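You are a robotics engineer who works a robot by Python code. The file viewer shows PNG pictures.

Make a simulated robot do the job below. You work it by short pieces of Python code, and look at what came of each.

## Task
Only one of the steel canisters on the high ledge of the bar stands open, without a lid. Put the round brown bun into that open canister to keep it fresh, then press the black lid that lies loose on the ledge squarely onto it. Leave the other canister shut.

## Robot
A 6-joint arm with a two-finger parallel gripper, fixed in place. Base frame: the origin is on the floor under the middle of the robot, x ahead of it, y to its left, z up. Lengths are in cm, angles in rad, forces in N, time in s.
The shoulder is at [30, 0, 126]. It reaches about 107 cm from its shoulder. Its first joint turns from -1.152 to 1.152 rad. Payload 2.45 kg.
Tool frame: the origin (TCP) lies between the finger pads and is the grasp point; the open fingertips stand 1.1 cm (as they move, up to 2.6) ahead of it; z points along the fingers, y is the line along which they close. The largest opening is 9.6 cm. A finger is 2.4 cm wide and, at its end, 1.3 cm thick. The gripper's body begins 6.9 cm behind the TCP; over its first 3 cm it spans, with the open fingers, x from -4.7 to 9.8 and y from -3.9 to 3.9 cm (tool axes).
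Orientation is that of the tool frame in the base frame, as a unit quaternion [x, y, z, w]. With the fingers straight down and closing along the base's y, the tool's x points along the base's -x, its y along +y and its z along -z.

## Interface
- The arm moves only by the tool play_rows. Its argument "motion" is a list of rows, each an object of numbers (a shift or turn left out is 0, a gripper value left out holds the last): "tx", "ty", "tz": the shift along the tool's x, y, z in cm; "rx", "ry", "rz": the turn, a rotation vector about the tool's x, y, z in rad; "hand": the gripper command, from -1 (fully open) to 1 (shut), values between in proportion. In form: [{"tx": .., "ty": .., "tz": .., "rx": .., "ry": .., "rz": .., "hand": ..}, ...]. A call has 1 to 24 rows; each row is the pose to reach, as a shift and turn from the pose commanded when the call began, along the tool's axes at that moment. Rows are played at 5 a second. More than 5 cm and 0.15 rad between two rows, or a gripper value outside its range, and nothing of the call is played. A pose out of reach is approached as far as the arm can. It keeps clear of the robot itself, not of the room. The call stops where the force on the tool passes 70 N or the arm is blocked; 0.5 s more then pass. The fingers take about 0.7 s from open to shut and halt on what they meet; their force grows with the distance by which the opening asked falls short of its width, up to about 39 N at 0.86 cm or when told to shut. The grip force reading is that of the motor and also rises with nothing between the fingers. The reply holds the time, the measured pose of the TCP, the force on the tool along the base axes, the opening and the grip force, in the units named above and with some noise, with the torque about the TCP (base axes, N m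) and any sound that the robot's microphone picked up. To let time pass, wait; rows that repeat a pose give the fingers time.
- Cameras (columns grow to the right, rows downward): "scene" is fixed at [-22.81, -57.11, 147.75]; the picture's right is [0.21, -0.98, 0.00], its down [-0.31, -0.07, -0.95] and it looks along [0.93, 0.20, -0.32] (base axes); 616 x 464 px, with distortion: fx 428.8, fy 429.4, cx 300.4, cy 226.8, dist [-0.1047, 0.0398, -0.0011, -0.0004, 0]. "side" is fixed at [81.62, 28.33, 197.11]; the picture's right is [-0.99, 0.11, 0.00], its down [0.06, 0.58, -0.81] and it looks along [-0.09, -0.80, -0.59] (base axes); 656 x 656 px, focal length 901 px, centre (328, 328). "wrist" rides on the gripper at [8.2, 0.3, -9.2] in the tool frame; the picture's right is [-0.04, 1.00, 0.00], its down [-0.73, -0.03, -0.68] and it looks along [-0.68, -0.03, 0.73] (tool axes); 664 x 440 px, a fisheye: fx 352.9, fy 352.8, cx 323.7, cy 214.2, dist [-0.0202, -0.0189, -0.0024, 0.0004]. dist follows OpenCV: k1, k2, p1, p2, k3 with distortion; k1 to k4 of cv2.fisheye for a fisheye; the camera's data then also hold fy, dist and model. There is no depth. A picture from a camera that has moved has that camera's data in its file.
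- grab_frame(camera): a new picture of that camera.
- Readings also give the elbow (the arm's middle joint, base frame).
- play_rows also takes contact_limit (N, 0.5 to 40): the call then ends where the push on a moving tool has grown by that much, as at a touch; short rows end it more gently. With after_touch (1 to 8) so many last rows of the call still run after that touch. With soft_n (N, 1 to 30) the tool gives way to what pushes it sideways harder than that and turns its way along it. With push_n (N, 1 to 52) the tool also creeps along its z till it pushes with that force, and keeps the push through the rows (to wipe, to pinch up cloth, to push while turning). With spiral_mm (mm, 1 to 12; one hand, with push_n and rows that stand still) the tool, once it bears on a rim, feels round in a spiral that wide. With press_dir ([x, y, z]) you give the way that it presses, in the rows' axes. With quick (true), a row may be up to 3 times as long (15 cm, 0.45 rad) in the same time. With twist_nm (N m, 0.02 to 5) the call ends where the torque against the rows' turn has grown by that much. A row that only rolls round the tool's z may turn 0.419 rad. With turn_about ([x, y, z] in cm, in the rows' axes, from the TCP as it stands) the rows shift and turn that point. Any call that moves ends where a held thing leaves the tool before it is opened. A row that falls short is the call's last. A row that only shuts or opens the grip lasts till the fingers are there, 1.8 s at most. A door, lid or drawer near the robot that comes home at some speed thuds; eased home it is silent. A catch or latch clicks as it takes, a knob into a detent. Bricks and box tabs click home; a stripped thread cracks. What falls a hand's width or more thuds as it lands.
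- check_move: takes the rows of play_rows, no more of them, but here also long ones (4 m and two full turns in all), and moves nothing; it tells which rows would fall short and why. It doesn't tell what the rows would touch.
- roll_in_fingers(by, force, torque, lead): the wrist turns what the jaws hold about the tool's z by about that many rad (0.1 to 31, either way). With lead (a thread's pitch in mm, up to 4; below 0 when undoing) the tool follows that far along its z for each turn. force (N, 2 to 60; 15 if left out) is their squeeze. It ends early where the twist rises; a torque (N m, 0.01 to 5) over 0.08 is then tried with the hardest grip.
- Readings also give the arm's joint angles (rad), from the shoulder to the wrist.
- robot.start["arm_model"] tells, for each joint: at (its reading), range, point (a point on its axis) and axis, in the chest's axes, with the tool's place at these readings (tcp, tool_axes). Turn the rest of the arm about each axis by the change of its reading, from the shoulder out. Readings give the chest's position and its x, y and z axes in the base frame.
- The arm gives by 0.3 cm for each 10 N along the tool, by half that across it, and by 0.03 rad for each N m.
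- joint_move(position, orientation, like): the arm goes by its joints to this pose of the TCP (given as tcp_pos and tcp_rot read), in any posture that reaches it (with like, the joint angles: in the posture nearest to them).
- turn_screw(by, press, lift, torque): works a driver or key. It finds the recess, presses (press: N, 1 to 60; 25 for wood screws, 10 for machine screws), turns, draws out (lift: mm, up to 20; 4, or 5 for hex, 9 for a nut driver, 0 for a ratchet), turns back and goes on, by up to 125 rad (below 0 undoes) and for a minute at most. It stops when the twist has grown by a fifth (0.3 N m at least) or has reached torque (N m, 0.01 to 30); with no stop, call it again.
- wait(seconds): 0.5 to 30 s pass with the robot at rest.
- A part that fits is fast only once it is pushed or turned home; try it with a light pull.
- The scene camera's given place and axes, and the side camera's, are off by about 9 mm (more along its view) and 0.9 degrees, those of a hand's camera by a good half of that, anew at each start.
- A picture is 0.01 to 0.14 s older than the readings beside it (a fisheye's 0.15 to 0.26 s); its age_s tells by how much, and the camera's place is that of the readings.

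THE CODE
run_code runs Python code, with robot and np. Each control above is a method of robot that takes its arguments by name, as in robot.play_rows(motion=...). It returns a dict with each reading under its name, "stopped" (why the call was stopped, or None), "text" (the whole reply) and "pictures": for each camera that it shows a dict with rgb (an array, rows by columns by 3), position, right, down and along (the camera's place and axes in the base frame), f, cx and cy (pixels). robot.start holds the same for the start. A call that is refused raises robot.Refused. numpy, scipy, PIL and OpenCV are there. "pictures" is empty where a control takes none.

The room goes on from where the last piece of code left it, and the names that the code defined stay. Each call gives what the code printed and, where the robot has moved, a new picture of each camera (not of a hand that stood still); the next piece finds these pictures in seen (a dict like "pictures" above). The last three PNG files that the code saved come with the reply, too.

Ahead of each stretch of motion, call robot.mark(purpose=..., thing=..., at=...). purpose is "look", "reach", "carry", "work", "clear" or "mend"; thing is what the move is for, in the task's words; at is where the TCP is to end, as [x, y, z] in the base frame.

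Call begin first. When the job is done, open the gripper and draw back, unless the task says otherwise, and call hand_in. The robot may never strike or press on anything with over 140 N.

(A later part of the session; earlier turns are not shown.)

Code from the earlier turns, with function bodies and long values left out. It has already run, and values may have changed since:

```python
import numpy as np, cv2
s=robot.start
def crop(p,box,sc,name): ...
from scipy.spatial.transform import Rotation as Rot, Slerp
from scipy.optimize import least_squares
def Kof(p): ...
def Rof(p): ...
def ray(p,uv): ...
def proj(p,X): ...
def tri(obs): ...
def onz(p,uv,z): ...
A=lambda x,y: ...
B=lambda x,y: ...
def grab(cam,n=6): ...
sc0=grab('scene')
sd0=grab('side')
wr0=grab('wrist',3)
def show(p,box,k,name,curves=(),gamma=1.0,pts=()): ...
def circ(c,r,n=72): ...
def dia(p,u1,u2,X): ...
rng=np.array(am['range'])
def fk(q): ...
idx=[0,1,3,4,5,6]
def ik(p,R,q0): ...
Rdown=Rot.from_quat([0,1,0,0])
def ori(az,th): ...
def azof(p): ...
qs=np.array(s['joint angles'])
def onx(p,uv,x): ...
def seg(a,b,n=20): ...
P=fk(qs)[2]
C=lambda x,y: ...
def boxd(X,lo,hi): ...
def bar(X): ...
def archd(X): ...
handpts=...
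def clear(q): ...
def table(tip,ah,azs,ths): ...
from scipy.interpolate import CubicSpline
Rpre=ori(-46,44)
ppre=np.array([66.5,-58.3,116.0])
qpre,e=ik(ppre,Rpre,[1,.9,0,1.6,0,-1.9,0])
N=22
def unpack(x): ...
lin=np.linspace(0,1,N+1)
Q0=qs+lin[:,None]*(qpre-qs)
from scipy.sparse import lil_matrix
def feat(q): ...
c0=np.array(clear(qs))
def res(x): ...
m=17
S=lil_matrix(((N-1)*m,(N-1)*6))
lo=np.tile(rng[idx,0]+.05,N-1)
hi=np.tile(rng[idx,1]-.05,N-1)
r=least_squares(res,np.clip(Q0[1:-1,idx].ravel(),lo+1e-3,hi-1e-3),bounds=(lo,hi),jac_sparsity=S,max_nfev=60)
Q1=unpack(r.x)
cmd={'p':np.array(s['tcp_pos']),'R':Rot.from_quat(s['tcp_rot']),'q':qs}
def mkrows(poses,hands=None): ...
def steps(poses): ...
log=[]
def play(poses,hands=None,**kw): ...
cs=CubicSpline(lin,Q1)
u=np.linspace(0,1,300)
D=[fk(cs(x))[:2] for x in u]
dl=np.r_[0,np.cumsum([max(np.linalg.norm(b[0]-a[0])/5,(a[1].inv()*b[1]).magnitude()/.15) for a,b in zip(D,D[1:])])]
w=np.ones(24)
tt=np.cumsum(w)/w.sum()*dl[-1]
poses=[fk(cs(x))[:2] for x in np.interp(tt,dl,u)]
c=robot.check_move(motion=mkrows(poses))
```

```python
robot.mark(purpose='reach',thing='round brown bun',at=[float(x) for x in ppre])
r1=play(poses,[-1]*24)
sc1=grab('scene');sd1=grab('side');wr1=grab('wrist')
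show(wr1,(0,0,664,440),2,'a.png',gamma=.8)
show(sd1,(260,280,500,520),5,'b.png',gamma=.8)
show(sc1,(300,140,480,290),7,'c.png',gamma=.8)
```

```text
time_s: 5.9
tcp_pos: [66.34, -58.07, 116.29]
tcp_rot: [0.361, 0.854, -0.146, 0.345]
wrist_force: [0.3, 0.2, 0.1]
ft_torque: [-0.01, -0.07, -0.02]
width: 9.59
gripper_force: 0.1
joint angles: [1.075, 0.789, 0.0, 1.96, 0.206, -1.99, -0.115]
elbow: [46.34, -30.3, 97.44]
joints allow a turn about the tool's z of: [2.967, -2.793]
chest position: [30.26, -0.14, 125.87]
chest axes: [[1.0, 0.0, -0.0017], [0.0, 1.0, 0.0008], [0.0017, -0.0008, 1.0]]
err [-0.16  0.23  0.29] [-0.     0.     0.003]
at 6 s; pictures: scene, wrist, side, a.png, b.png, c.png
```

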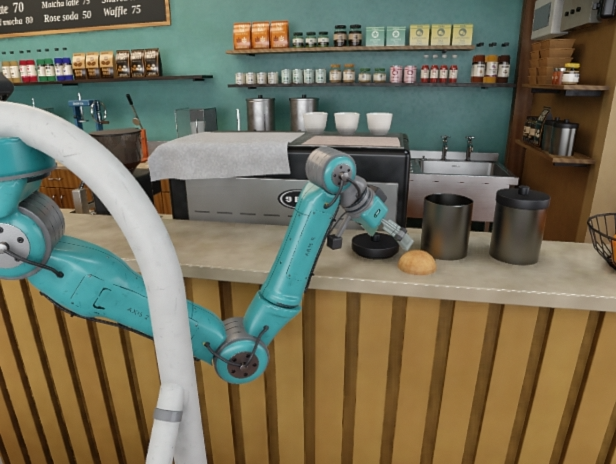

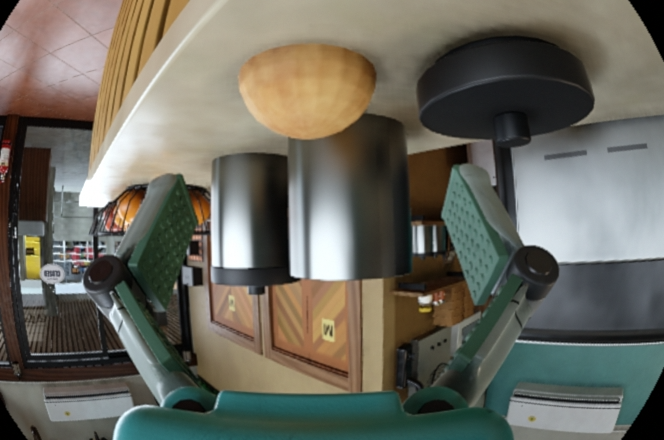

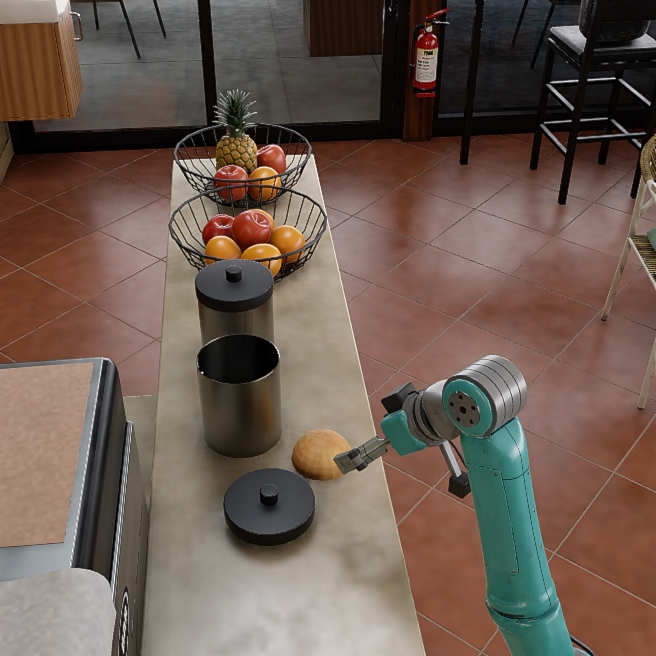

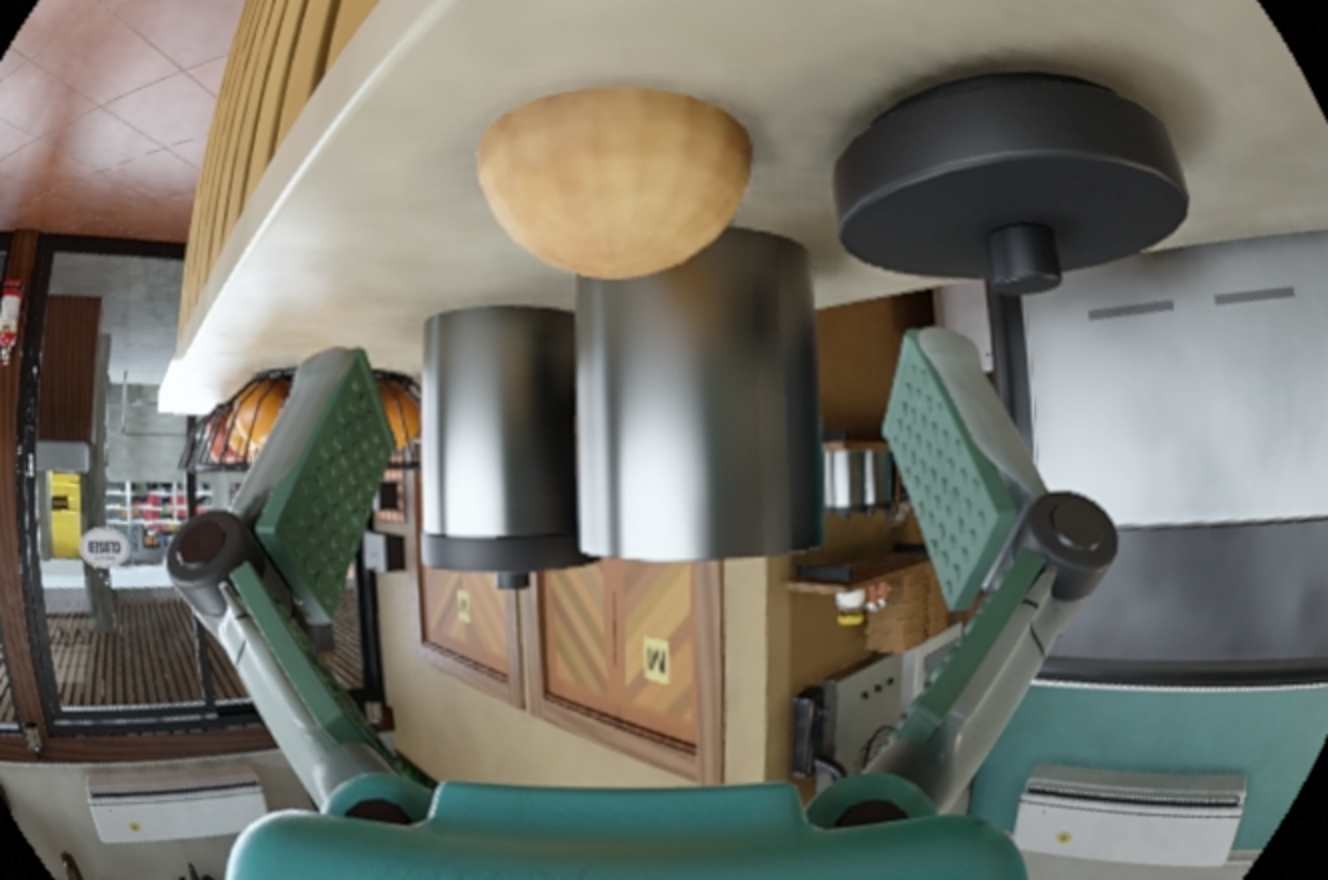

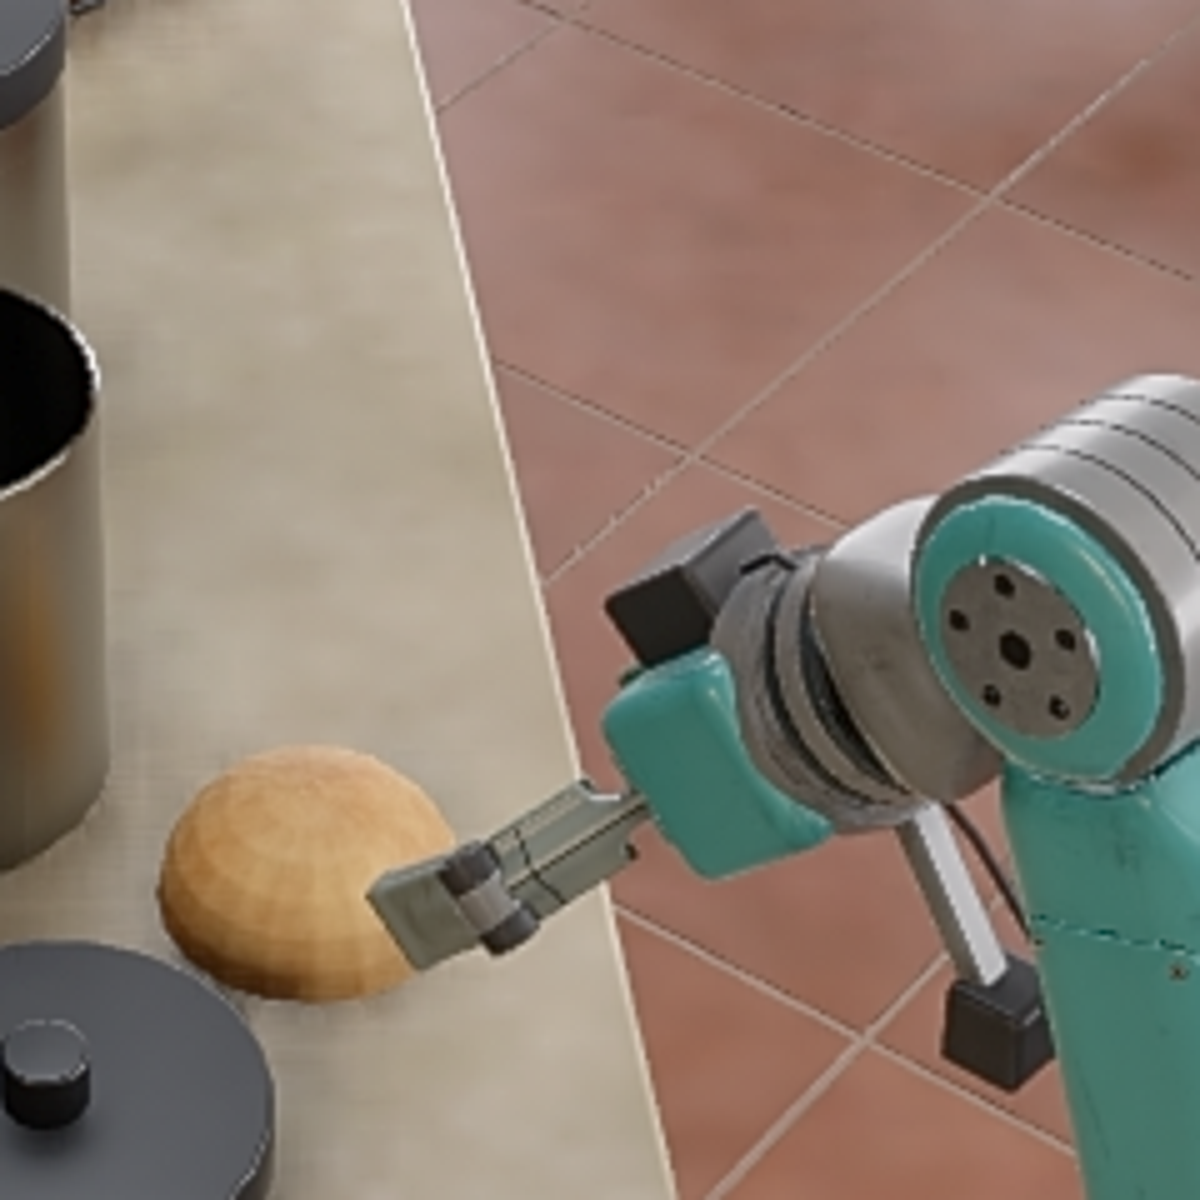

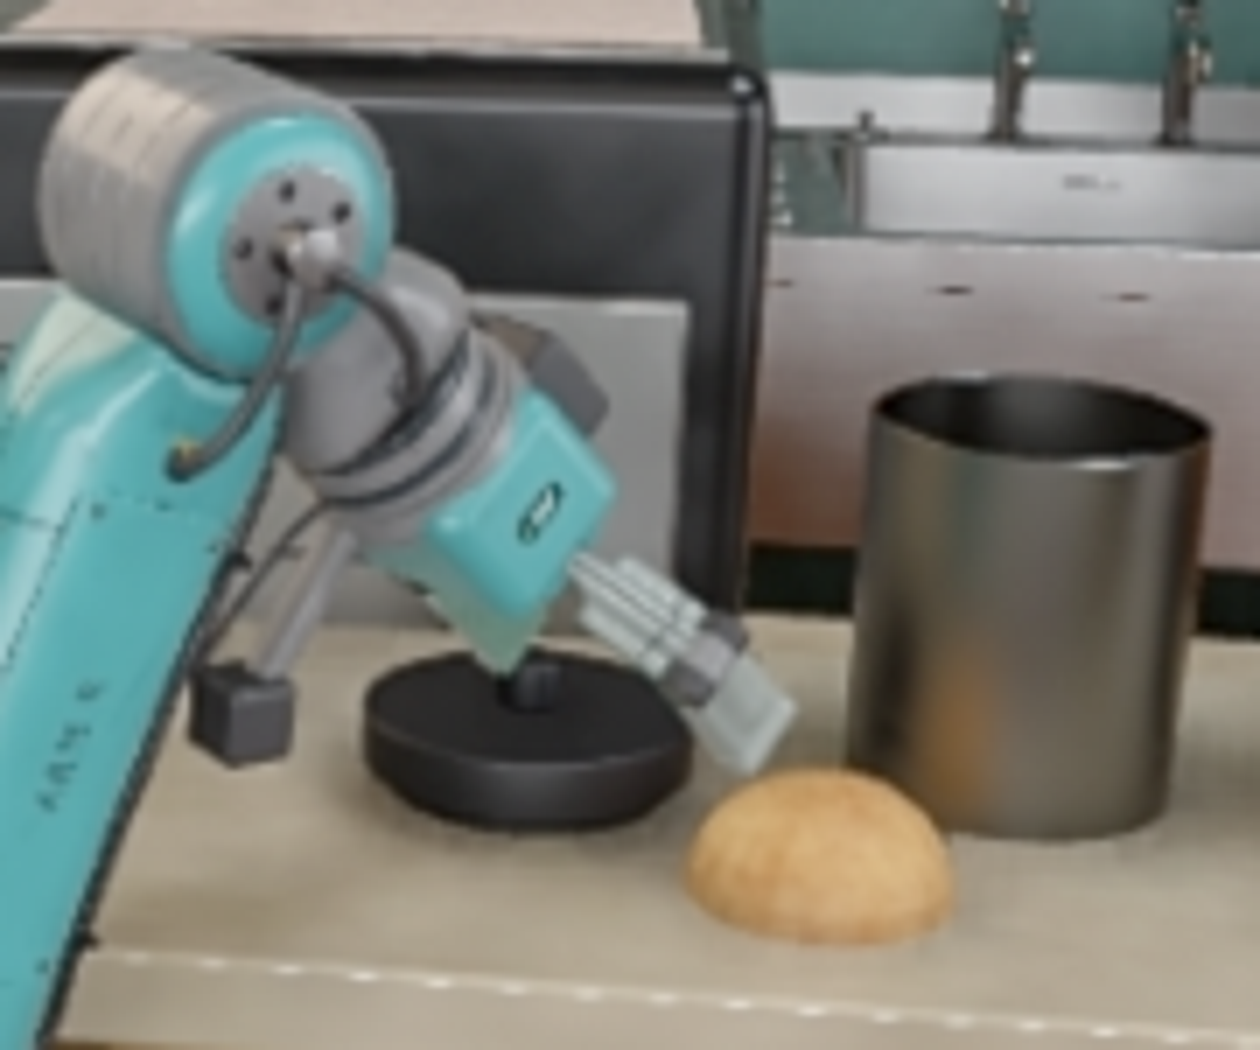

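```python
print({k:v for k,v in wr1.items() if k not in('rgb','rgbf')})
print(r1['tcp_pos'],r1['tcp_rot'])
show(wr0,(110,160,220,320),7,'a.png',gamma=.7)
show(wr0,(425,155,535,315),7,'b.png',gamma=.7)
show(sd1,(320,425,400,485),14,'c.png',gamma=.8)
```

```text
{'position': array([ 57.98, -49.03, 117.28]), 'right': array([0.737, 0.676, 0.027]), 'down': array([ 0.019, -0.06 ,  0.998]), 'along': array([ 0.676, -0.735, -0.057]), 'f': 352.9, 'cx': 323.7, 'cy': 214.2, 'fy': 352.8, 'dist': array([-0.02 , -0.019, -0.002,  0.   ]), 'model': 'fisheye', 'age_s': 0.235, 'tcp_pos': None, 'tcp_rot': None, 'width': None}
[66.34, -58.07, 116.29] [0.361, 0.854, -0.146, 0.345]
at 6 s; pictures: a.png, b.png, c.png
```

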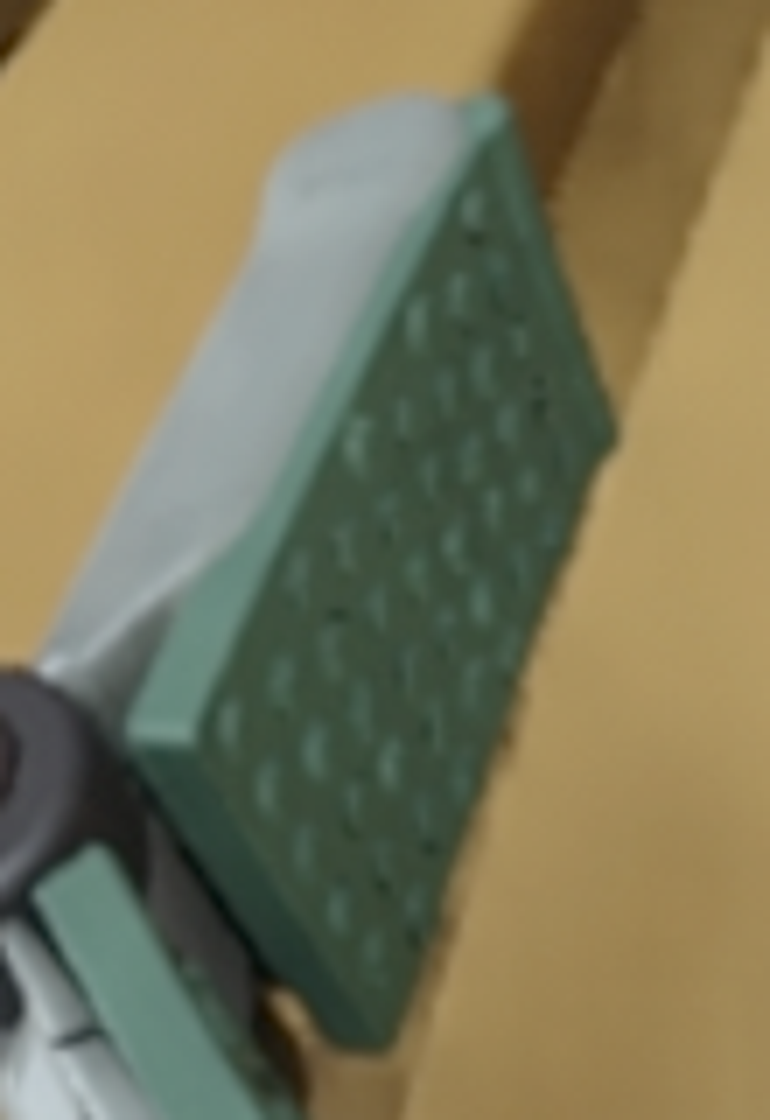

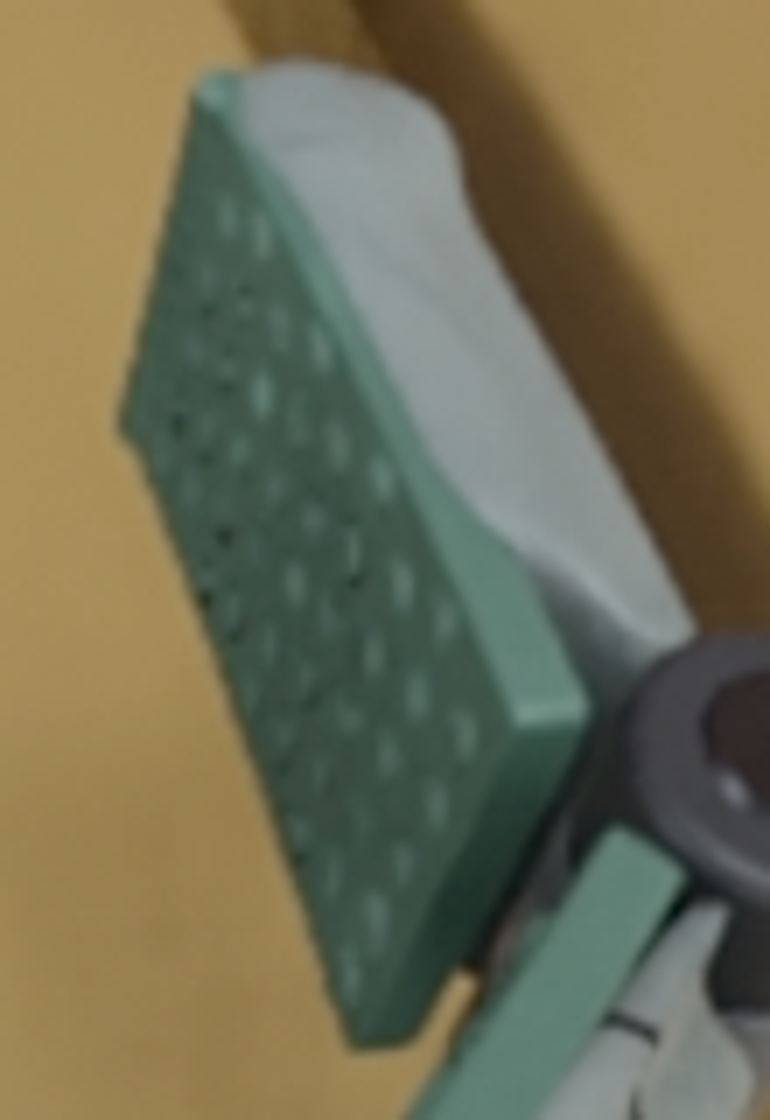

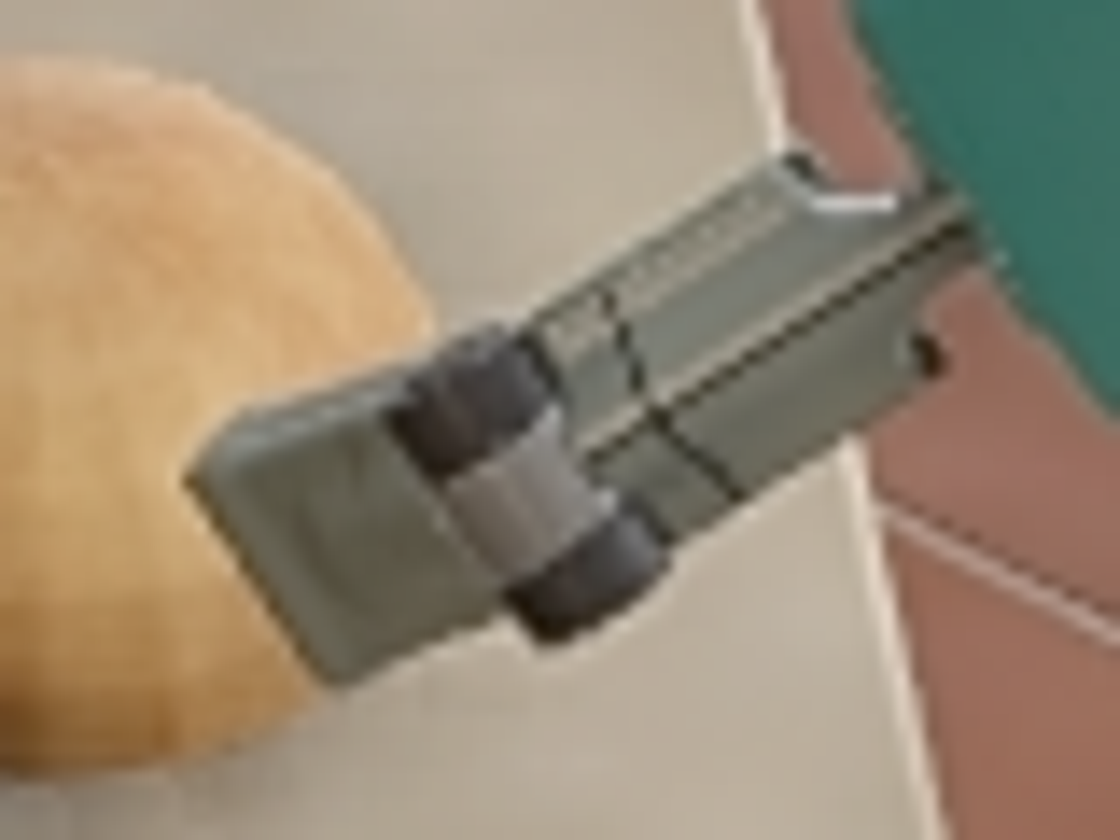

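```python
def U(box,k): return lambda pts:np.array([[box[0]+x/k-.5,box[1]+y/k-.5] for x,y in pts])
W2=U((0,0),2);S5=U((180,320),5);C8=U((340,180),8);S4=U((160,240),4);C5=U((330,165),5)
par=dict(zt=107,cx=83.3,cy=-71.5,cr=5.8,ch=14,dx=83.2,dy=-88.7,dh=14,lx=80.4,ly=-54.4,lr=6,pr=5.3,ph=1.2,lh=2.1,kr=1.15,kh=2,bx=72.4,by=-64.4,ba=4.35,bh0=1.0,bb=3.7,bb2=2,ex=64,
  tw=1.2,tz=1.1,ty=4.8,bw=1.2,bz=-2.6,byy=4.85,hub=4.5)
prior={}
for c,sp,sr in(('sc',.7,.011),('sd',.7,.011),('wr',.35,.006)):
    for i in range(6): par[c+str(i)]=0.;prior[c+str(i)]=(0,sp if i<3 else sr)
prior.update(tw=(1.2,.06),tz=(1.1,.05),ty=(4.8,.03),bw=(1.2,.1),byy=(4.83,.06),bb2=(2,1))
def cam(p,kind,v):
    q=dict(p);R=Rof(p);Uu,_,Vt=np.linalg.svd(R);R=Uu@Vt
    q['position']=p['position']+R.T@np.array([v[kind+str(i)] for i in range(3)])
    R2=Rot.from_rotvec([v[kind+str(i)] for i in range(3,6)]).as_matrix()@R
    q['right'],q['down'],q['along']=R2;return q
G={'rim':lambda v:([v['cx'],v['cy'],v['zt']+v['ch']],v['cr']),'foot':lambda v:([v['cx'],v['cy'],v['zt']],v['cr']),
 'foot2':lambda v:([v['dx'],v['dy'],v['zt']],v['cr']),'l2bot':lambda v:([v['dx'],v['dy'],v['zt']+v['dh']],v['lr']),'l2top':lambda v:([v['dx'],v['dy'],v['zt']+v['dh']+v['lh']],v['lr']),
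 'plug':lambda v:([v['lx'],v['ly'],v['zt']],v['pr']),'lbot':lambda v:([v['lx'],v['ly'],v['zt']+v['ph']],v['lr']),'ltop':lambda v:([v['lx'],v['ly'],v['zt']+v['ph']+v['lh']],v['lr']),
 'kbot':lambda v:([v['lx'],v['ly'],v['zt']+v['ph']+v['lh']],v['kr']),'ktop':lambda v:([v['lx'],v['ly'],v['zt']+v['ph']+v['lh']+v['kh']],v['kr'])}
def polyd(Pl,uv):
    a=Pl;b=np.roll(Pl,-1,0);e=b-a;w=uv[:,None]-a[None];t=np.clip((w*e).sum(-1)/(e*e).sum(-1),0,1);d=w-t[...,None]*e
    n=np.linalg.norm(d,axis=-1);j=n.argmin(1);i=np.arange(len(uv));return n[i,j]*np.sign(e[j,0]*d[i,j,1]-e[j,1]*d[i,j,0])
def bunsd(X,v):
    r=np.hypot(X[...,0]-v['bx'],X[...,1]-v['by']);z=X[...,2]-v['zt']-v['bh0'];b=np.where(z>0,v['bb'],v['bb2'])
    k=np.hypot(r/v['ba'],z/b);g=np.hypot(r/v['ba']**2,z/b**2)+1e-9
    return np.maximum(k*(k-1)/g,v['zt']-X[...,2])
def resid(o,v):
    p,kind,ty,g,uv,sg=o;q=cam(p,kind,v)
    if ty=='c': c,r=G[g](v);return polyd(proj(q,circ(c,r,120)),uv)/sg
    if ty=='pt': return (proj(q,g(v))-uv).ravel()/sg
    d=np.atleast_2d(ray(q,uv))
    if ty=='s':
        c,r=G[g](v);w=np.array(c)-q['position'];h=np.hypot(d[:,0],d[:,1])
        return (np.abs(d[:,0]*w[1]-d[:,1]*w[0])/h-r)*q['f']/(np.hypot(w[0],w[1])/h)/sg
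    if ty=='b':
        L=np.linalg.norm(np.array([v['bx'],v['by'],v['zt']+2])-q['position']);X=q['position']+d[:,None]*(L+np.linspace(-6,6,400))[None,:,None]
        return bunsd(X,v).min(1)*q['f']/L/sg
    if ty=='e':
        n=np.cross([0,1,0],np.array([v['ex'],0,v['zt']])-q['position']);n/=np.linalg.norm(n);return d@n*q['f']/sg
Rc_t=Rof(wr0)@Rdown.as_matrix()
def toolpose(r): return np.array(r['tcp_pos']),Rot.from_quat(r['tcp_rot'])
T1=toolpose(r1)
def tp(T,f): return lambda v:T[0]+T[1].apply(f(v))
pad=lambda sg:(lambda v:[[v['tw'],sg*v['ty'],v['tz']],[-v['tw'],sg*v['ty'],v['tz']],[v['bw'],sg*v['byy'],v['bz']],[-v['bw'],sg*v['byy'],v['bz']]])
obs=[(wr1,'wr','pt',tp(T1,pad(-1)),U((110,160),7)([(506,93),(621,432),(194,745),(391,1050)]),.7),
(wr1,'wr','pt',tp(T1,pad(1)),U((425,155),7)([(197,72),(116,418),(516,722),(350,1050)]),.7),
(sd1,'sd','pt',tp(T1,lambda v:pad(1)(v)[:2]),U((320,425),14)([(333,695),(180,480)]),.7),
(sc1,'sc','pt',tp(T1,lambda v:[[1.2,-5.2,1.1],[-1.2,-5.2,1.1]]),U((300,140),7)([(748,778),(800,708)]),.8)]
edges=[(wr1,'wr','s','rim',W2([(577,300),(576,420),(578,530),(813,270),(821,400),(823,530)])),
(wr1,'wr','c','rim',W2([(600,558),(650,561),(700,561),(750,557),(800,551)])),
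(wr1,'wr','c','foot',W2([(745,229),(775,234),(800,243)])),
(wr1,'wr','s','foot2',W2([(423,340),(421,450),(423,510)])),
(wr1,'wr','c','foot2',W2([(440,313),(480,306),(520,305),(560,309)])),
(wr1,'wr','c','l2bot',W2([(470,536),(520,536),(545,535)])),
(wr1,'wr','c','l2top',W2([(450,569),(485,571),(550,570)])),
(wr1,'wr','c','plug',W2([(900,102),(950,81),(1000,72),(1050,73),(1095,84)])),
(wr1,'wr','c','lbot',W2([(850,143),(1140,108),(1165,132)])),
(wr1,'wr','s','lbot',W2([(834,190),(1183,170)])),
(wr1,'wr','c','ltop',W2([(850,251),(900,271),(960,278),(1090,264),(1150,246),(1180,222),(880,182),(950,156),(1020,148),(1100,156),(1160,176)])),
(wr1,'wr','s','kbot',W2([(990,250),(1057,250)])),(wr1,'wr','c','kbot',W2([(1020,224)])),(wr1,'wr','c','ktop',W2([(1035,293)])),
(wr1,'wr','b',None,W2([(477,160),(483,195),(505,232),(545,262),(600,278),(650,275),(700,251),(735,212),(752,160),(745,130),(715,106),(670,91),(620,87),(570,91),(520,106),(490,126)])),
(wr1,'wr','e',None,W2([(400,18),(325,125),(262,220),(215,305)])),
(sd0,'sd','c','rim',S5([(83,205),(105,150),(200,85),(290,69),(400,82),(470,125),(499,180),(460,260),(380,305),(280,320),(180,305)])),
(sd0,'sd','s','rim',S5([(92,320),(105,450),(118,570),(502,300),(506,420),(509,540)])),
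(sd0,'sd','c','foot',S5([(150,640),(220,678),(300,689),(400,671),(470,630)])),
(sd0,'sd','c','ltop',S5([(218,915),(250,828),(330,763),(445,739),(560,762),(645,828),(675,910),(625,1005),(540,1055),(440,1071),(340,1058),(260,1005)])),
(sd0,'sd','c','lbot',S5([(280,1075),(360,1117),(450,1128),(550,1108),(630,1058)])),
(sd0,'sd','c','ktop',S5([(445,819),(445,884)])),(sd0,'sd','s','ktop',S5([(400,880),(490,880)])),(sd0,'sd','c','kbot',S5([(446,930)])),
(sd0,'sd','c','l2top',S4([(140,170),(190,103),(300,75),(410,100),(453,155),(400,222),(290,247),(190,228)])),
(sd0,'sd','c','l2bot',S4([(200,275),(290,290),(390,270)])),
(sd0,'sd','b',None,S5([(558,690),(575,630),(630,570),(710,544),(790,563),(845,620),(865,685),(845,745),(790,785),(710,801),(630,785),(580,745)])),
(sd0,'sd','e',None,S4([(697,30),(795,450),(895,880),(950,1130)])),
(sc0,'sc','s','rim',C8([(672,200),(655,400),(646,520),(1060,230),(1035,450),(1020,570)])),
(sc0,'sc','c','rim',C8([(720,118),(850,108),(980,126),(1040,150),(760,188),(860,205),(1010,202)])),
(sc0,'sc','c','foot',C8([(800,634),(880,640),(960,634)])),
(sc0,'sc','c','foot2',C5([(830,474),(900,495),(960,500),(1015,494)])),(sc0,'sc','s','foot2',C5([(803,380),(825,230),(1055,420)])),
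(sc0,'sc','c','ltop',C8([(130,452),(200,429),(380,434),(450,465),(170,537),(290,553),(400,545)])),(sc0,'sc','s','ltop',C8([(96,515),(476,525)])),
(sc0,'sc','c','plug',C8([(200,620),(290,630),(380,622)])),
(sc0,'sc','b',None,C8([(464,680),(485,620),(540,572),(620,556),(700,578),(755,640),(771,700),(730,748),(640,761),(550,750),(490,722)])),
(sc0,'sc','e',None,C5([(50,567),(430,597),(850,626),(1200,649)]))]
obs+=[e+(1.5 if e[2]=='e' else .7,) for e in edges]
def solve(obs,par,verbose=True):
    keys=list(par)
    def f(x):
        v=dict(zip(keys,x));return np.concatenate([resid(o,v) for o in obs]+[[(v[k]-m)/sg for k,(m,sg) in prior.items()]])
    r=least_squares(f,[par[k] for k in keys],loss='soft_l1',f_scale=2,x_scale='jac',max_nfev=40)
    v=dict(zip(keys,r.x));sd_=np.sqrt(np.diag(np.linalg.pinv(r.jac.T@r.jac)))
    if verbose:
        print(' '.join('%s=%.3f(%.2f)'%(k,v[k],e) for k,e in zip(keys,sd_)))
        print([(o[1],o[2],o[3] if isinstance(o[3],str) else '',round(float(np.sqrt(np.mean(resid(o,v)**2))*o[5]),1)) for o in obs])
    return v
V=solve(obs,par)
```

```text
code10:86: RuntimeWarning: invalid value encountered in sqrt
  v=dict(zip(keys,r.x));sd_=np.sqrt(np.diag(np.linalg.pinv(r.jac.T@r.jac)))
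zt=107.148(0.09) cx=82.505(0.14) cy=-71.748(0.13) cr=5.710(0.04) ch=13.412(0.09) dx=82.454(0.17) dy=-88.643(0.23) dh=13.439(0.10) lx=79.521(0.11) ly=-54.905(0.08) lr=5.853(0.04) pr=4.888(0.08) ph=0.909(0.06) lh=1.925(0.04) kr=1.097(0.03) kh=1.857(0.05) bx=71.549(0.08) by=-64.641(0.09) ba=4.271(0.04) bh0=0.195(0.10) bb=3.778(0.12) bb2=0.969(0.63) ex=62.965(0.09) tw=1.201(0.02) tz=1.068(0.05) ty=4.869(0.04) bw=1.147(0.02) bz=-3.250(0.06) byy=5.008(0.04) hub=-117.212(nan) sc0=0.169(0.47) sc1=-0.339(0.44) sc2=1.562(0.64) sc3=0.008(0.00) sc4=-0.002(0.00) sc5=-0.010(0.00) sd0=-0.075(0.41) sd1=-0.799(0.45) sd2=1.153(0.72) sd3=0.002(0.00) sd4=-0.005(0.00) sd5=0.006(0.00) wr0=0.263(0.04) wr1=-0.211(0.05) wr2=0.404(0.10) wr3=-0.004(0.00) wr4=-0.001(0.00) wr5=0.003(0.00)
[('wr', 'pt', '', 0.4), ('wr', 'pt', '', 0.4), ('sd', 'pt', '', 3.1), ('sc', 'pt', '', 0.6), ('wr', 's', 'rim', 0.5), ('wr', 'c', 'rim', 0.6), ('wr', 'c', 'foot', 0.4), ('wr', 's', 'foot2', 0.3), ('wr', 'c', 'foot2', 0.1), ('wr', 'c', 'l2bot', 0.4), ('wr', 'c', 'l2top', 0.6), ('wr', 'c', 'plug', 0.2), ('wr', 'c', 'lbot', 1.3), ('wr', 's', 'lbot', 0.9), ('wr', 'c', 'ltop', 1.9), ('wr', 's', 'kbot', 0.9), ('wr', 'c', 'kbot', 3.5), ('wr', 'c', 'ktop', 0.0), ('wr', 'b', '', 0.3), ('wr', 'e', '', 1.6), ('sd', 'c', 'rim', 0.4), ('sd', 's', 'rim', 0.1), ('sd', 'c', 'foot', 0.3), ('sd', 'c', 'ltop', 0.6), ('sd', 'c', 'lbot', 0.6), ('sd', 'c', 'ktop', 0.3), ('sd', 's', 'ktop', 0.5), ('sd', 'c', 'kbot', 0.6), ('sd', 'c', 'l2top', 0.4), ('sd', 'c', 'l2bot', 0.3), ('sd', 'b', '', 0.4), ('sd', 'e', '', 0.5), ('sc', 's', 'rim', 0.1), ('sc', 'c', 'rim', 0.2), ('sc', 'c', 'foot', 0.3), ('sc', 'c', 'foot2', 0.2), ('sc', 's', 'foot2', 0.4), ('sc', 'c', 'ltop', 0.4), ('sc', 's', 'ltop', 0.3), ('sc', 'c', 'plug', 0.3), ('sc', 'b', '',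 0.2), ('sc', 'e', '', 0.8)]
at 6 s; pictures: none, as the robot has not moved
```

```python
par=dict(V);par.pop('hub');par['dome']=.3;par['lrt']=5.8
G['kbot']=lambda v:([v['lx'],v['ly'],v['zt']+v['ph']+v['lh']+v['dome']],v['kr'])
G['ktop']=lambda v:([v['lx'],v['ly'],v['zt']+v['ph']+v['lh']+v['dome']+v['kh']],v['kr']-.07)
G['ltop']=lambda v:([v['lx'],v['ly'],v['zt']+v['ph']+v['lh']],v['lrt'])
prior.update(ty=(4.8,.15),byy=(4.9,.2),tz=(1.1,.1))
V=solve(obs,par)
print(resid(obs[2],V)*.7,resid(obs[3],V)*.8)
def over(p,kind,V,extra=()):
    q=cam(p,kind,V);return [(proj(q,circ(*G[g](V),60)),'red') for g in G]+[(proj(q,e),'blue') for e in extra]
def padsW(T,V): 
    out=[]
    for sg in(-1,1):
        c=tp(T,pad(sg))(V);out+=[seg(c[a],c[b],12) for a,b in((0,1),(1,3),(3,2),(2,0))]
    return out
show(wr1,(200,10,620,310),3,'a.png',over(wr1,'wr',V,padsW(T1,V)),.7)
show(sd1,(180,320,400,560),5,'b.png',over(sd1,'sd',V,padsW(T1,V)),.7)
show(sc1,(330,180,480,290),8,'c.png',over(sc1,'sc',V,padsW(T1,V)),.7)
```

```text
zt=107.117(0.10) cx=82.532(0.12) cy=-71.728(0.12) cr=5.761(0.03) ch=13.538(0.07) dx=82.457(0.15) dy=-88.757(0.19) dh=13.573(0.08) lx=79.546(0.10) ly=-54.725(0.08) lr=5.914(0.04) pr=4.982(0.08) ph=0.909(0.06) lh=1.926(0.04) kr=1.141(0.04) kh=2.083(0.07) bx=71.491(0.08) by=-64.586(0.09) ba=4.310(0.03) bh0=0.195(0.09) bb=3.796(0.10) bb2=1.691(0.94) ex=62.795(0.09) tw=1.229(0.02) tz=1.034(0.10) ty=4.997(0.04) bw=1.174(0.02) bz=-3.387(0.10) byy=5.137(0.04) sc0=0.104(0.46) sc1=-0.338(0.44) sc2=0.636(0.51) sc3=0.008(0.00) sc4=0.001(0.00) sc5=-0.010(0.00) sd0=-0.255(0.41) sd1=-0.902(0.45) sd2=0.061(0.55) sd3=0.002(0.00) sd4=-0.007(0.00) sd5=0.005(0.00) wr0=0.270(0.04) wr1=-0.171(0.07) wr2=0.065(0.11) wr3=-0.004(0.00) wr4=-0.001(0.00) wr5=0.003(0.00) dome=0.235(0.05) lrt=5.906(0.04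)
[('wr', 'pt', '', 0.4), ('wr', 'pt', '', 0.4), ('sd', 'pt', '', 3.1), ('sc', 'pt', '', 0.6), ('wr', 's', 'rim', 0.5), ('wr', 'c', 'rim', 0.5), ('wr', 'c', 'foot', 0.3), ('wr', 's', 'foot2', 0.3), ('wr', 'c', 'foot2', 0.1), ('wr', 'c', 'l2bot', 0.4), ('wr', 'c', 'l2top', 0.6), ('wr', 'c', 'plug', 0.3), ('wr', 'c', 'lbot', 1.1), ('wr', 's', 'lbot', 1.0), ('wr', 'c', 'ltop', 1.9), ('wr', 's', 'kbot', 1.0), ('wr', 'c', 'kbot', 0.1), ('wr', 'c', 'ktop', 0.9), ('wr', 'b', '', 0.3), ('wr', 'e', '', 1.6), ('sd', 'c', 'rim', 0.4), ('sd', 's', 'rim', 0.1), ('sd', 'c', 'foot', 0.2), ('sd', 'c', 'ltop', 0.7), ('sd', 'c', 'lbot', 0.4), ('sd', 'c', 'ktop', 2.2), ('sd', 's', 'ktop', 0.8), ('sd', 'c', 'kbot', 0.2), ('sd', 'c', 'l2top', 0.3), ('sd', 'c', 'l2bot', 0.4), ('sd', 'b', '', 0.4), ('sd', 'e', '', 0.5), ('sc', 's', 'rim', 0.1), ('sc', 'c', 'rim', 0.2), ('sc', 'c', 'foot', 0.3), ('sc', 'c', 'foot2', 0.2), ('sc', 's', 'foot2', 0.3), ('sc', 'c', 'ltop', 0.4), ('sc', 's', 'ltop', 0.2), ('sc', 'c', 'plug', 0.3), ('sc', 'b', '', 0.2), ('sc', 'e', '', 0.8)]
[ 0.122 -4.125  0.554 -4.561] [ 0.371 -0.993 -0.587 -0.191]
at 6 s; pictures: a.png, b.png, c.png
```

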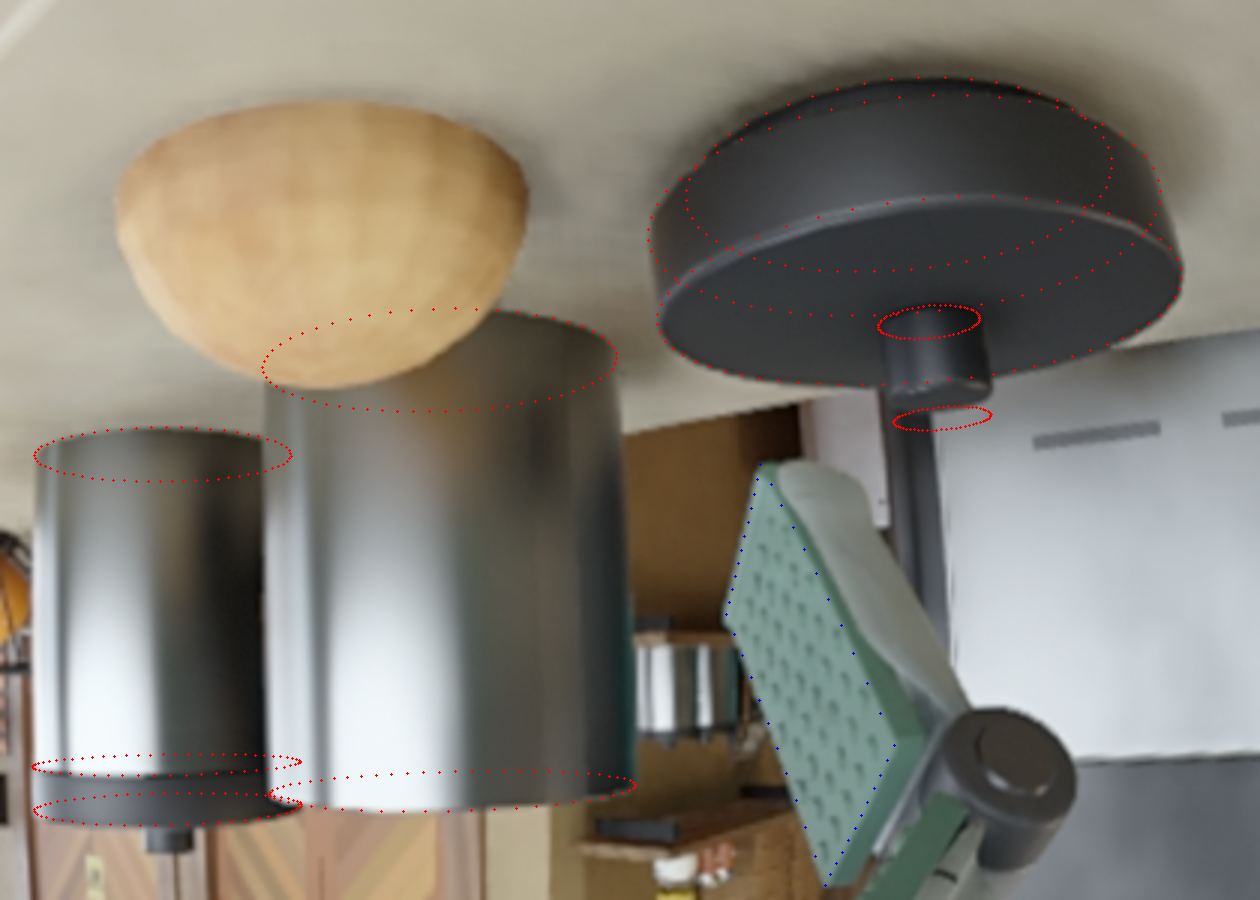

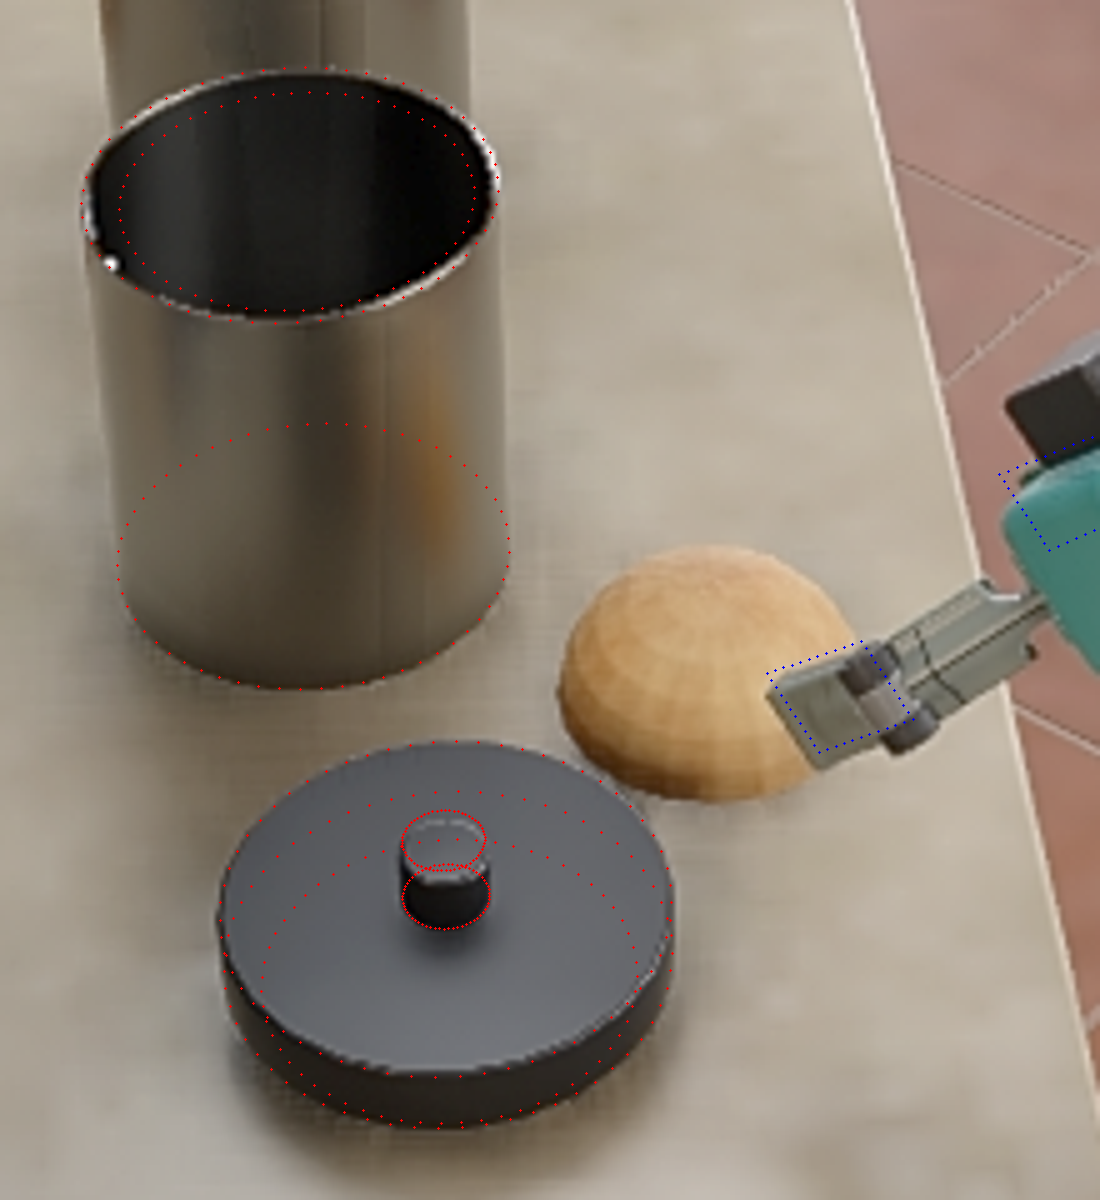

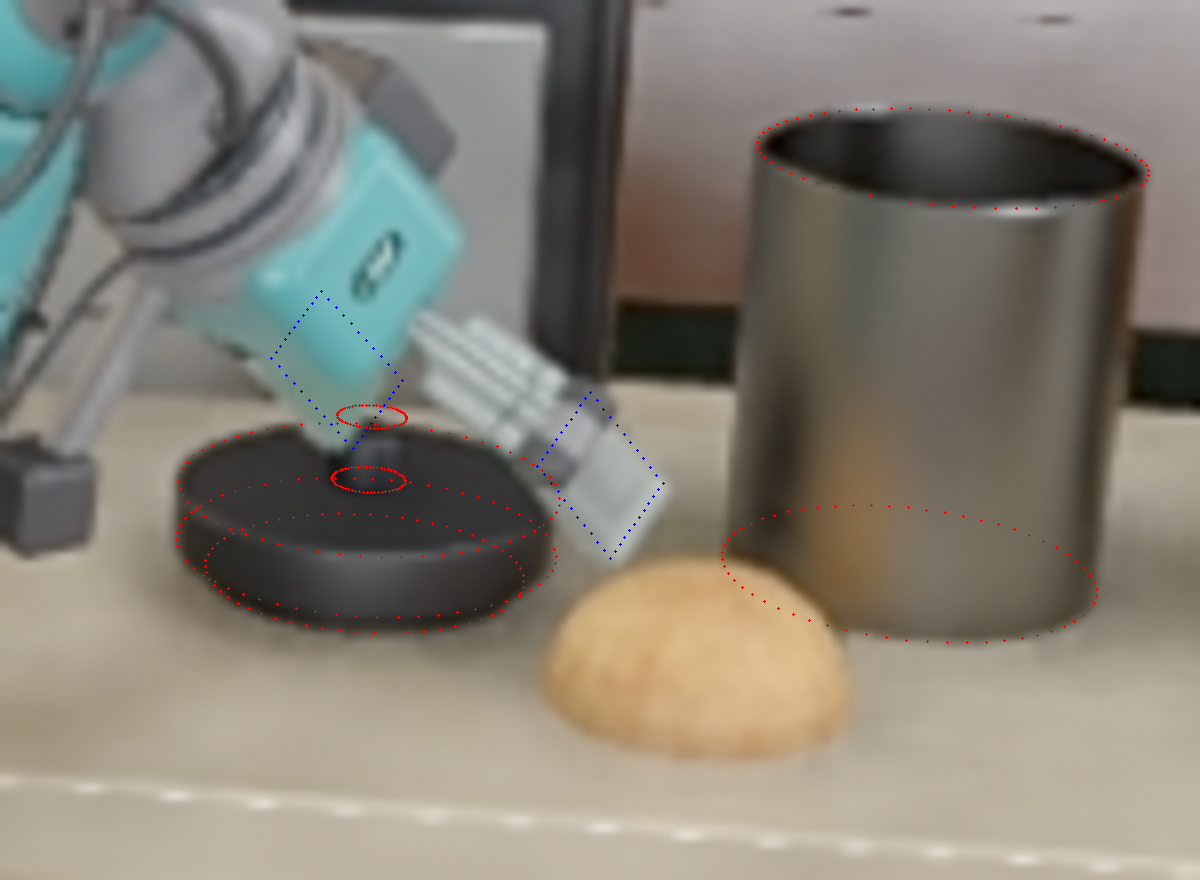

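```python
L=[robot.grab_frame(camera='wrist') for i in range(6)]
print(L[0].keys(),L[0]['text'])
print(np.array([np.r_[l['pictures']['wrist']['position'],l['pictures']['wrist']['along']] for l in L]))
print(r1['pictures'].keys())
print(T1[1].inv().apply(wr1['position']-T1[0]),Rdown.inv().apply(wr0['position']-s['tcp_pos']))
par=dict(V);par['kh']=1.7;par['dome']=.2
def solve(obs,par,verbose=True,loss='linear'):
    keys=list(par);x0=np.array([par[k] for k in keys]);scl=np.array([.01 if (k[:2] in('sc','sd','wr') and k[2:] in('3','4','5','f')) else 1. for k in keys])
    def f(x):
        v=dict(zip(keys,x0+(x-1)*scl));return np.concatenate([resid(o,v) for o in obs]+[[(v[k]-m)/sg for k,(m,sg) in prior.items() if k in v]])
    r=least_squares(f,np.ones(len(keys)),loss=loss,f_scale=2,diff_step=1e-3,max_nfev=40)
    v=dict(zip(keys,x0+(r.x-1)*scl));sd_=np.sqrt(np.abs(np.diag(np.linalg.pinv(r.jac.T@r.jac))))*scl
    if verbose:
        print(r.cost,r.nfev,' '.join('%s=%.3f(%.2f)'%(k,v[k],e) for k,e in zip(keys,sd_)))
        print([(o[1],o[2],o[3] if isinstance(o[3],str) else '',round(float(np.sqrt(np.mean(resid(o,v)**2))*o[5]),1)) for o in obs])
    return v
V=solve(obs,par)
```

```text
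dict_keys(['stopped', 'text', 'taken', 'pictures']) taken
[[ 57.98  -49.03  117.28    0.676  -0.735  -0.057]
 [ 57.98  -49.03  117.28    0.676  -0.735  -0.057]
 [ 57.98  -49.03  117.28    0.676  -0.735  -0.057]
 [ 57.98  -49.03  117.28    0.676  -0.735  -0.057]
 [ 57.98  -49.03  117.28    0.676  -0.735  -0.057]
 [ 57.98  -49.03  117.28    0.676  -0.735  -0.057]]
dict_keys([])
[ 8.166  0.301 -9.263] [ 8.16  0.43 -9.36]
113.7010285302706 40 zt=107.153(0.09) cx=82.568(0.11) cy=-71.848(0.10) cr=5.768(0.03) ch=13.529(0.07) dx=82.496(0.14) dy=-88.877(0.17) dh=13.595(0.08) lx=79.544(0.09) ly=-54.853(0.07) lr=5.903(0.04) pr=4.967(0.07) ph=0.897(0.05) lh=1.904(0.04) kr=1.142(0.03) kh=1.664(0.06) bx=71.513(0.07) by=-64.659(0.08) ba=4.302(0.03) bh0=0.214(0.09) bb=3.770(0.10) bb2=1.754(0.90) ex=62.820(0.08) tw=1.218(0.02) tz=1.021(0.09) ty=4.961(0.04) bw=1.165(0.02) bz=-3.364(0.09) byy=5.091(0.04) sc0=-0.110(0.26) sc1=-0.351(0.42) sc2=0.717(0.47) sc3=0.008(0.00) sc4=-0.002(0.00) sc5=-0.009(0.00) sd0=-0.233(0.39) sd1=-1.252(0.38) sd2=-0.025(0.53) sd3=0.003(0.00) sd4=-0.007(0.00) sd5=0.007(0.00) wr0=0.296(0.04) wr1=-0.182(0.07) wr2=0.174(0.10) wr3=-0.002(0.00) wr4=0.002(0.00) wr5=0.003(0.00) dome=0.260(0.05) lrt=5.924(0.03)
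[('wr', 'pt', '', 0.5), ('wr', 'pt', '', 0.6), ('sd', 'pt', '', 2.5), ('sc', 'pt', '', 0.6), ('wr', 's', 'rim', 0.5), ('wr', 'c', 'rim', 0.6), ('wr', 'c', 'foot', 0.3), ('wr', 's', 'foot2', 0.5), ('wr', 'c', 'foot2', 0.2), ('wr', 'c', 'l2bot', 0.5), ('wr', 'c', 'l2top', 0.8), ('wr', 'c', 'plug', 0.3), ('wr', 'c', 'lbot', 1.1), ('wr', 's', 'lbot', 1.3), ('wr', 'c', 'ltop', 1.7), ('wr', 's', 'kbot', 1.5), ('wr', 'c', 'kbot', 0.1), ('wr', 'c', 'ktop', 0.1), ('wr', 'b', '', 0.3), ('wr', 'e', '', 1.5), ('sd', 'c', 'rim', 0.4), ('sd', 's', 'rim', 0.1), ('sd', 'c', 'foot', 0.3), ('sd', 'c', 'ltop', 0.8), ('sd', 'c', 'lbot', 0.5), ('sd', 'c', 'ktop', 0.5), ('sd', 's', 'ktop', 0.8), ('sd', 'c', 'kbot', 0.2), ('sd', 'c', 'l2top', 0.4), ('sd', 'c', 'l2bot', 0.6), ('sd', 'b', '', 0.6), ('sd', 'e', '', 0.6), ('sc', 's', 'rim', 0.2), ('sc', 'c', 'rim', 0.2), ('sc', 'c', 'foot', 0.2), ('sc', 'c', 'foot2', 0.2), ('sc', 's', 'foot2', 0.4), ('sc', 'c', 'ltop', 0.4), ('sc', 's', 'ltop', 0.4), ('sc', 'c', 'plug', 0.3), ('sc', 'b', '', 0.2), ('sc', 'e', '', 0.8)]
at 6 s; pictures: none, as the robot has not moved
```

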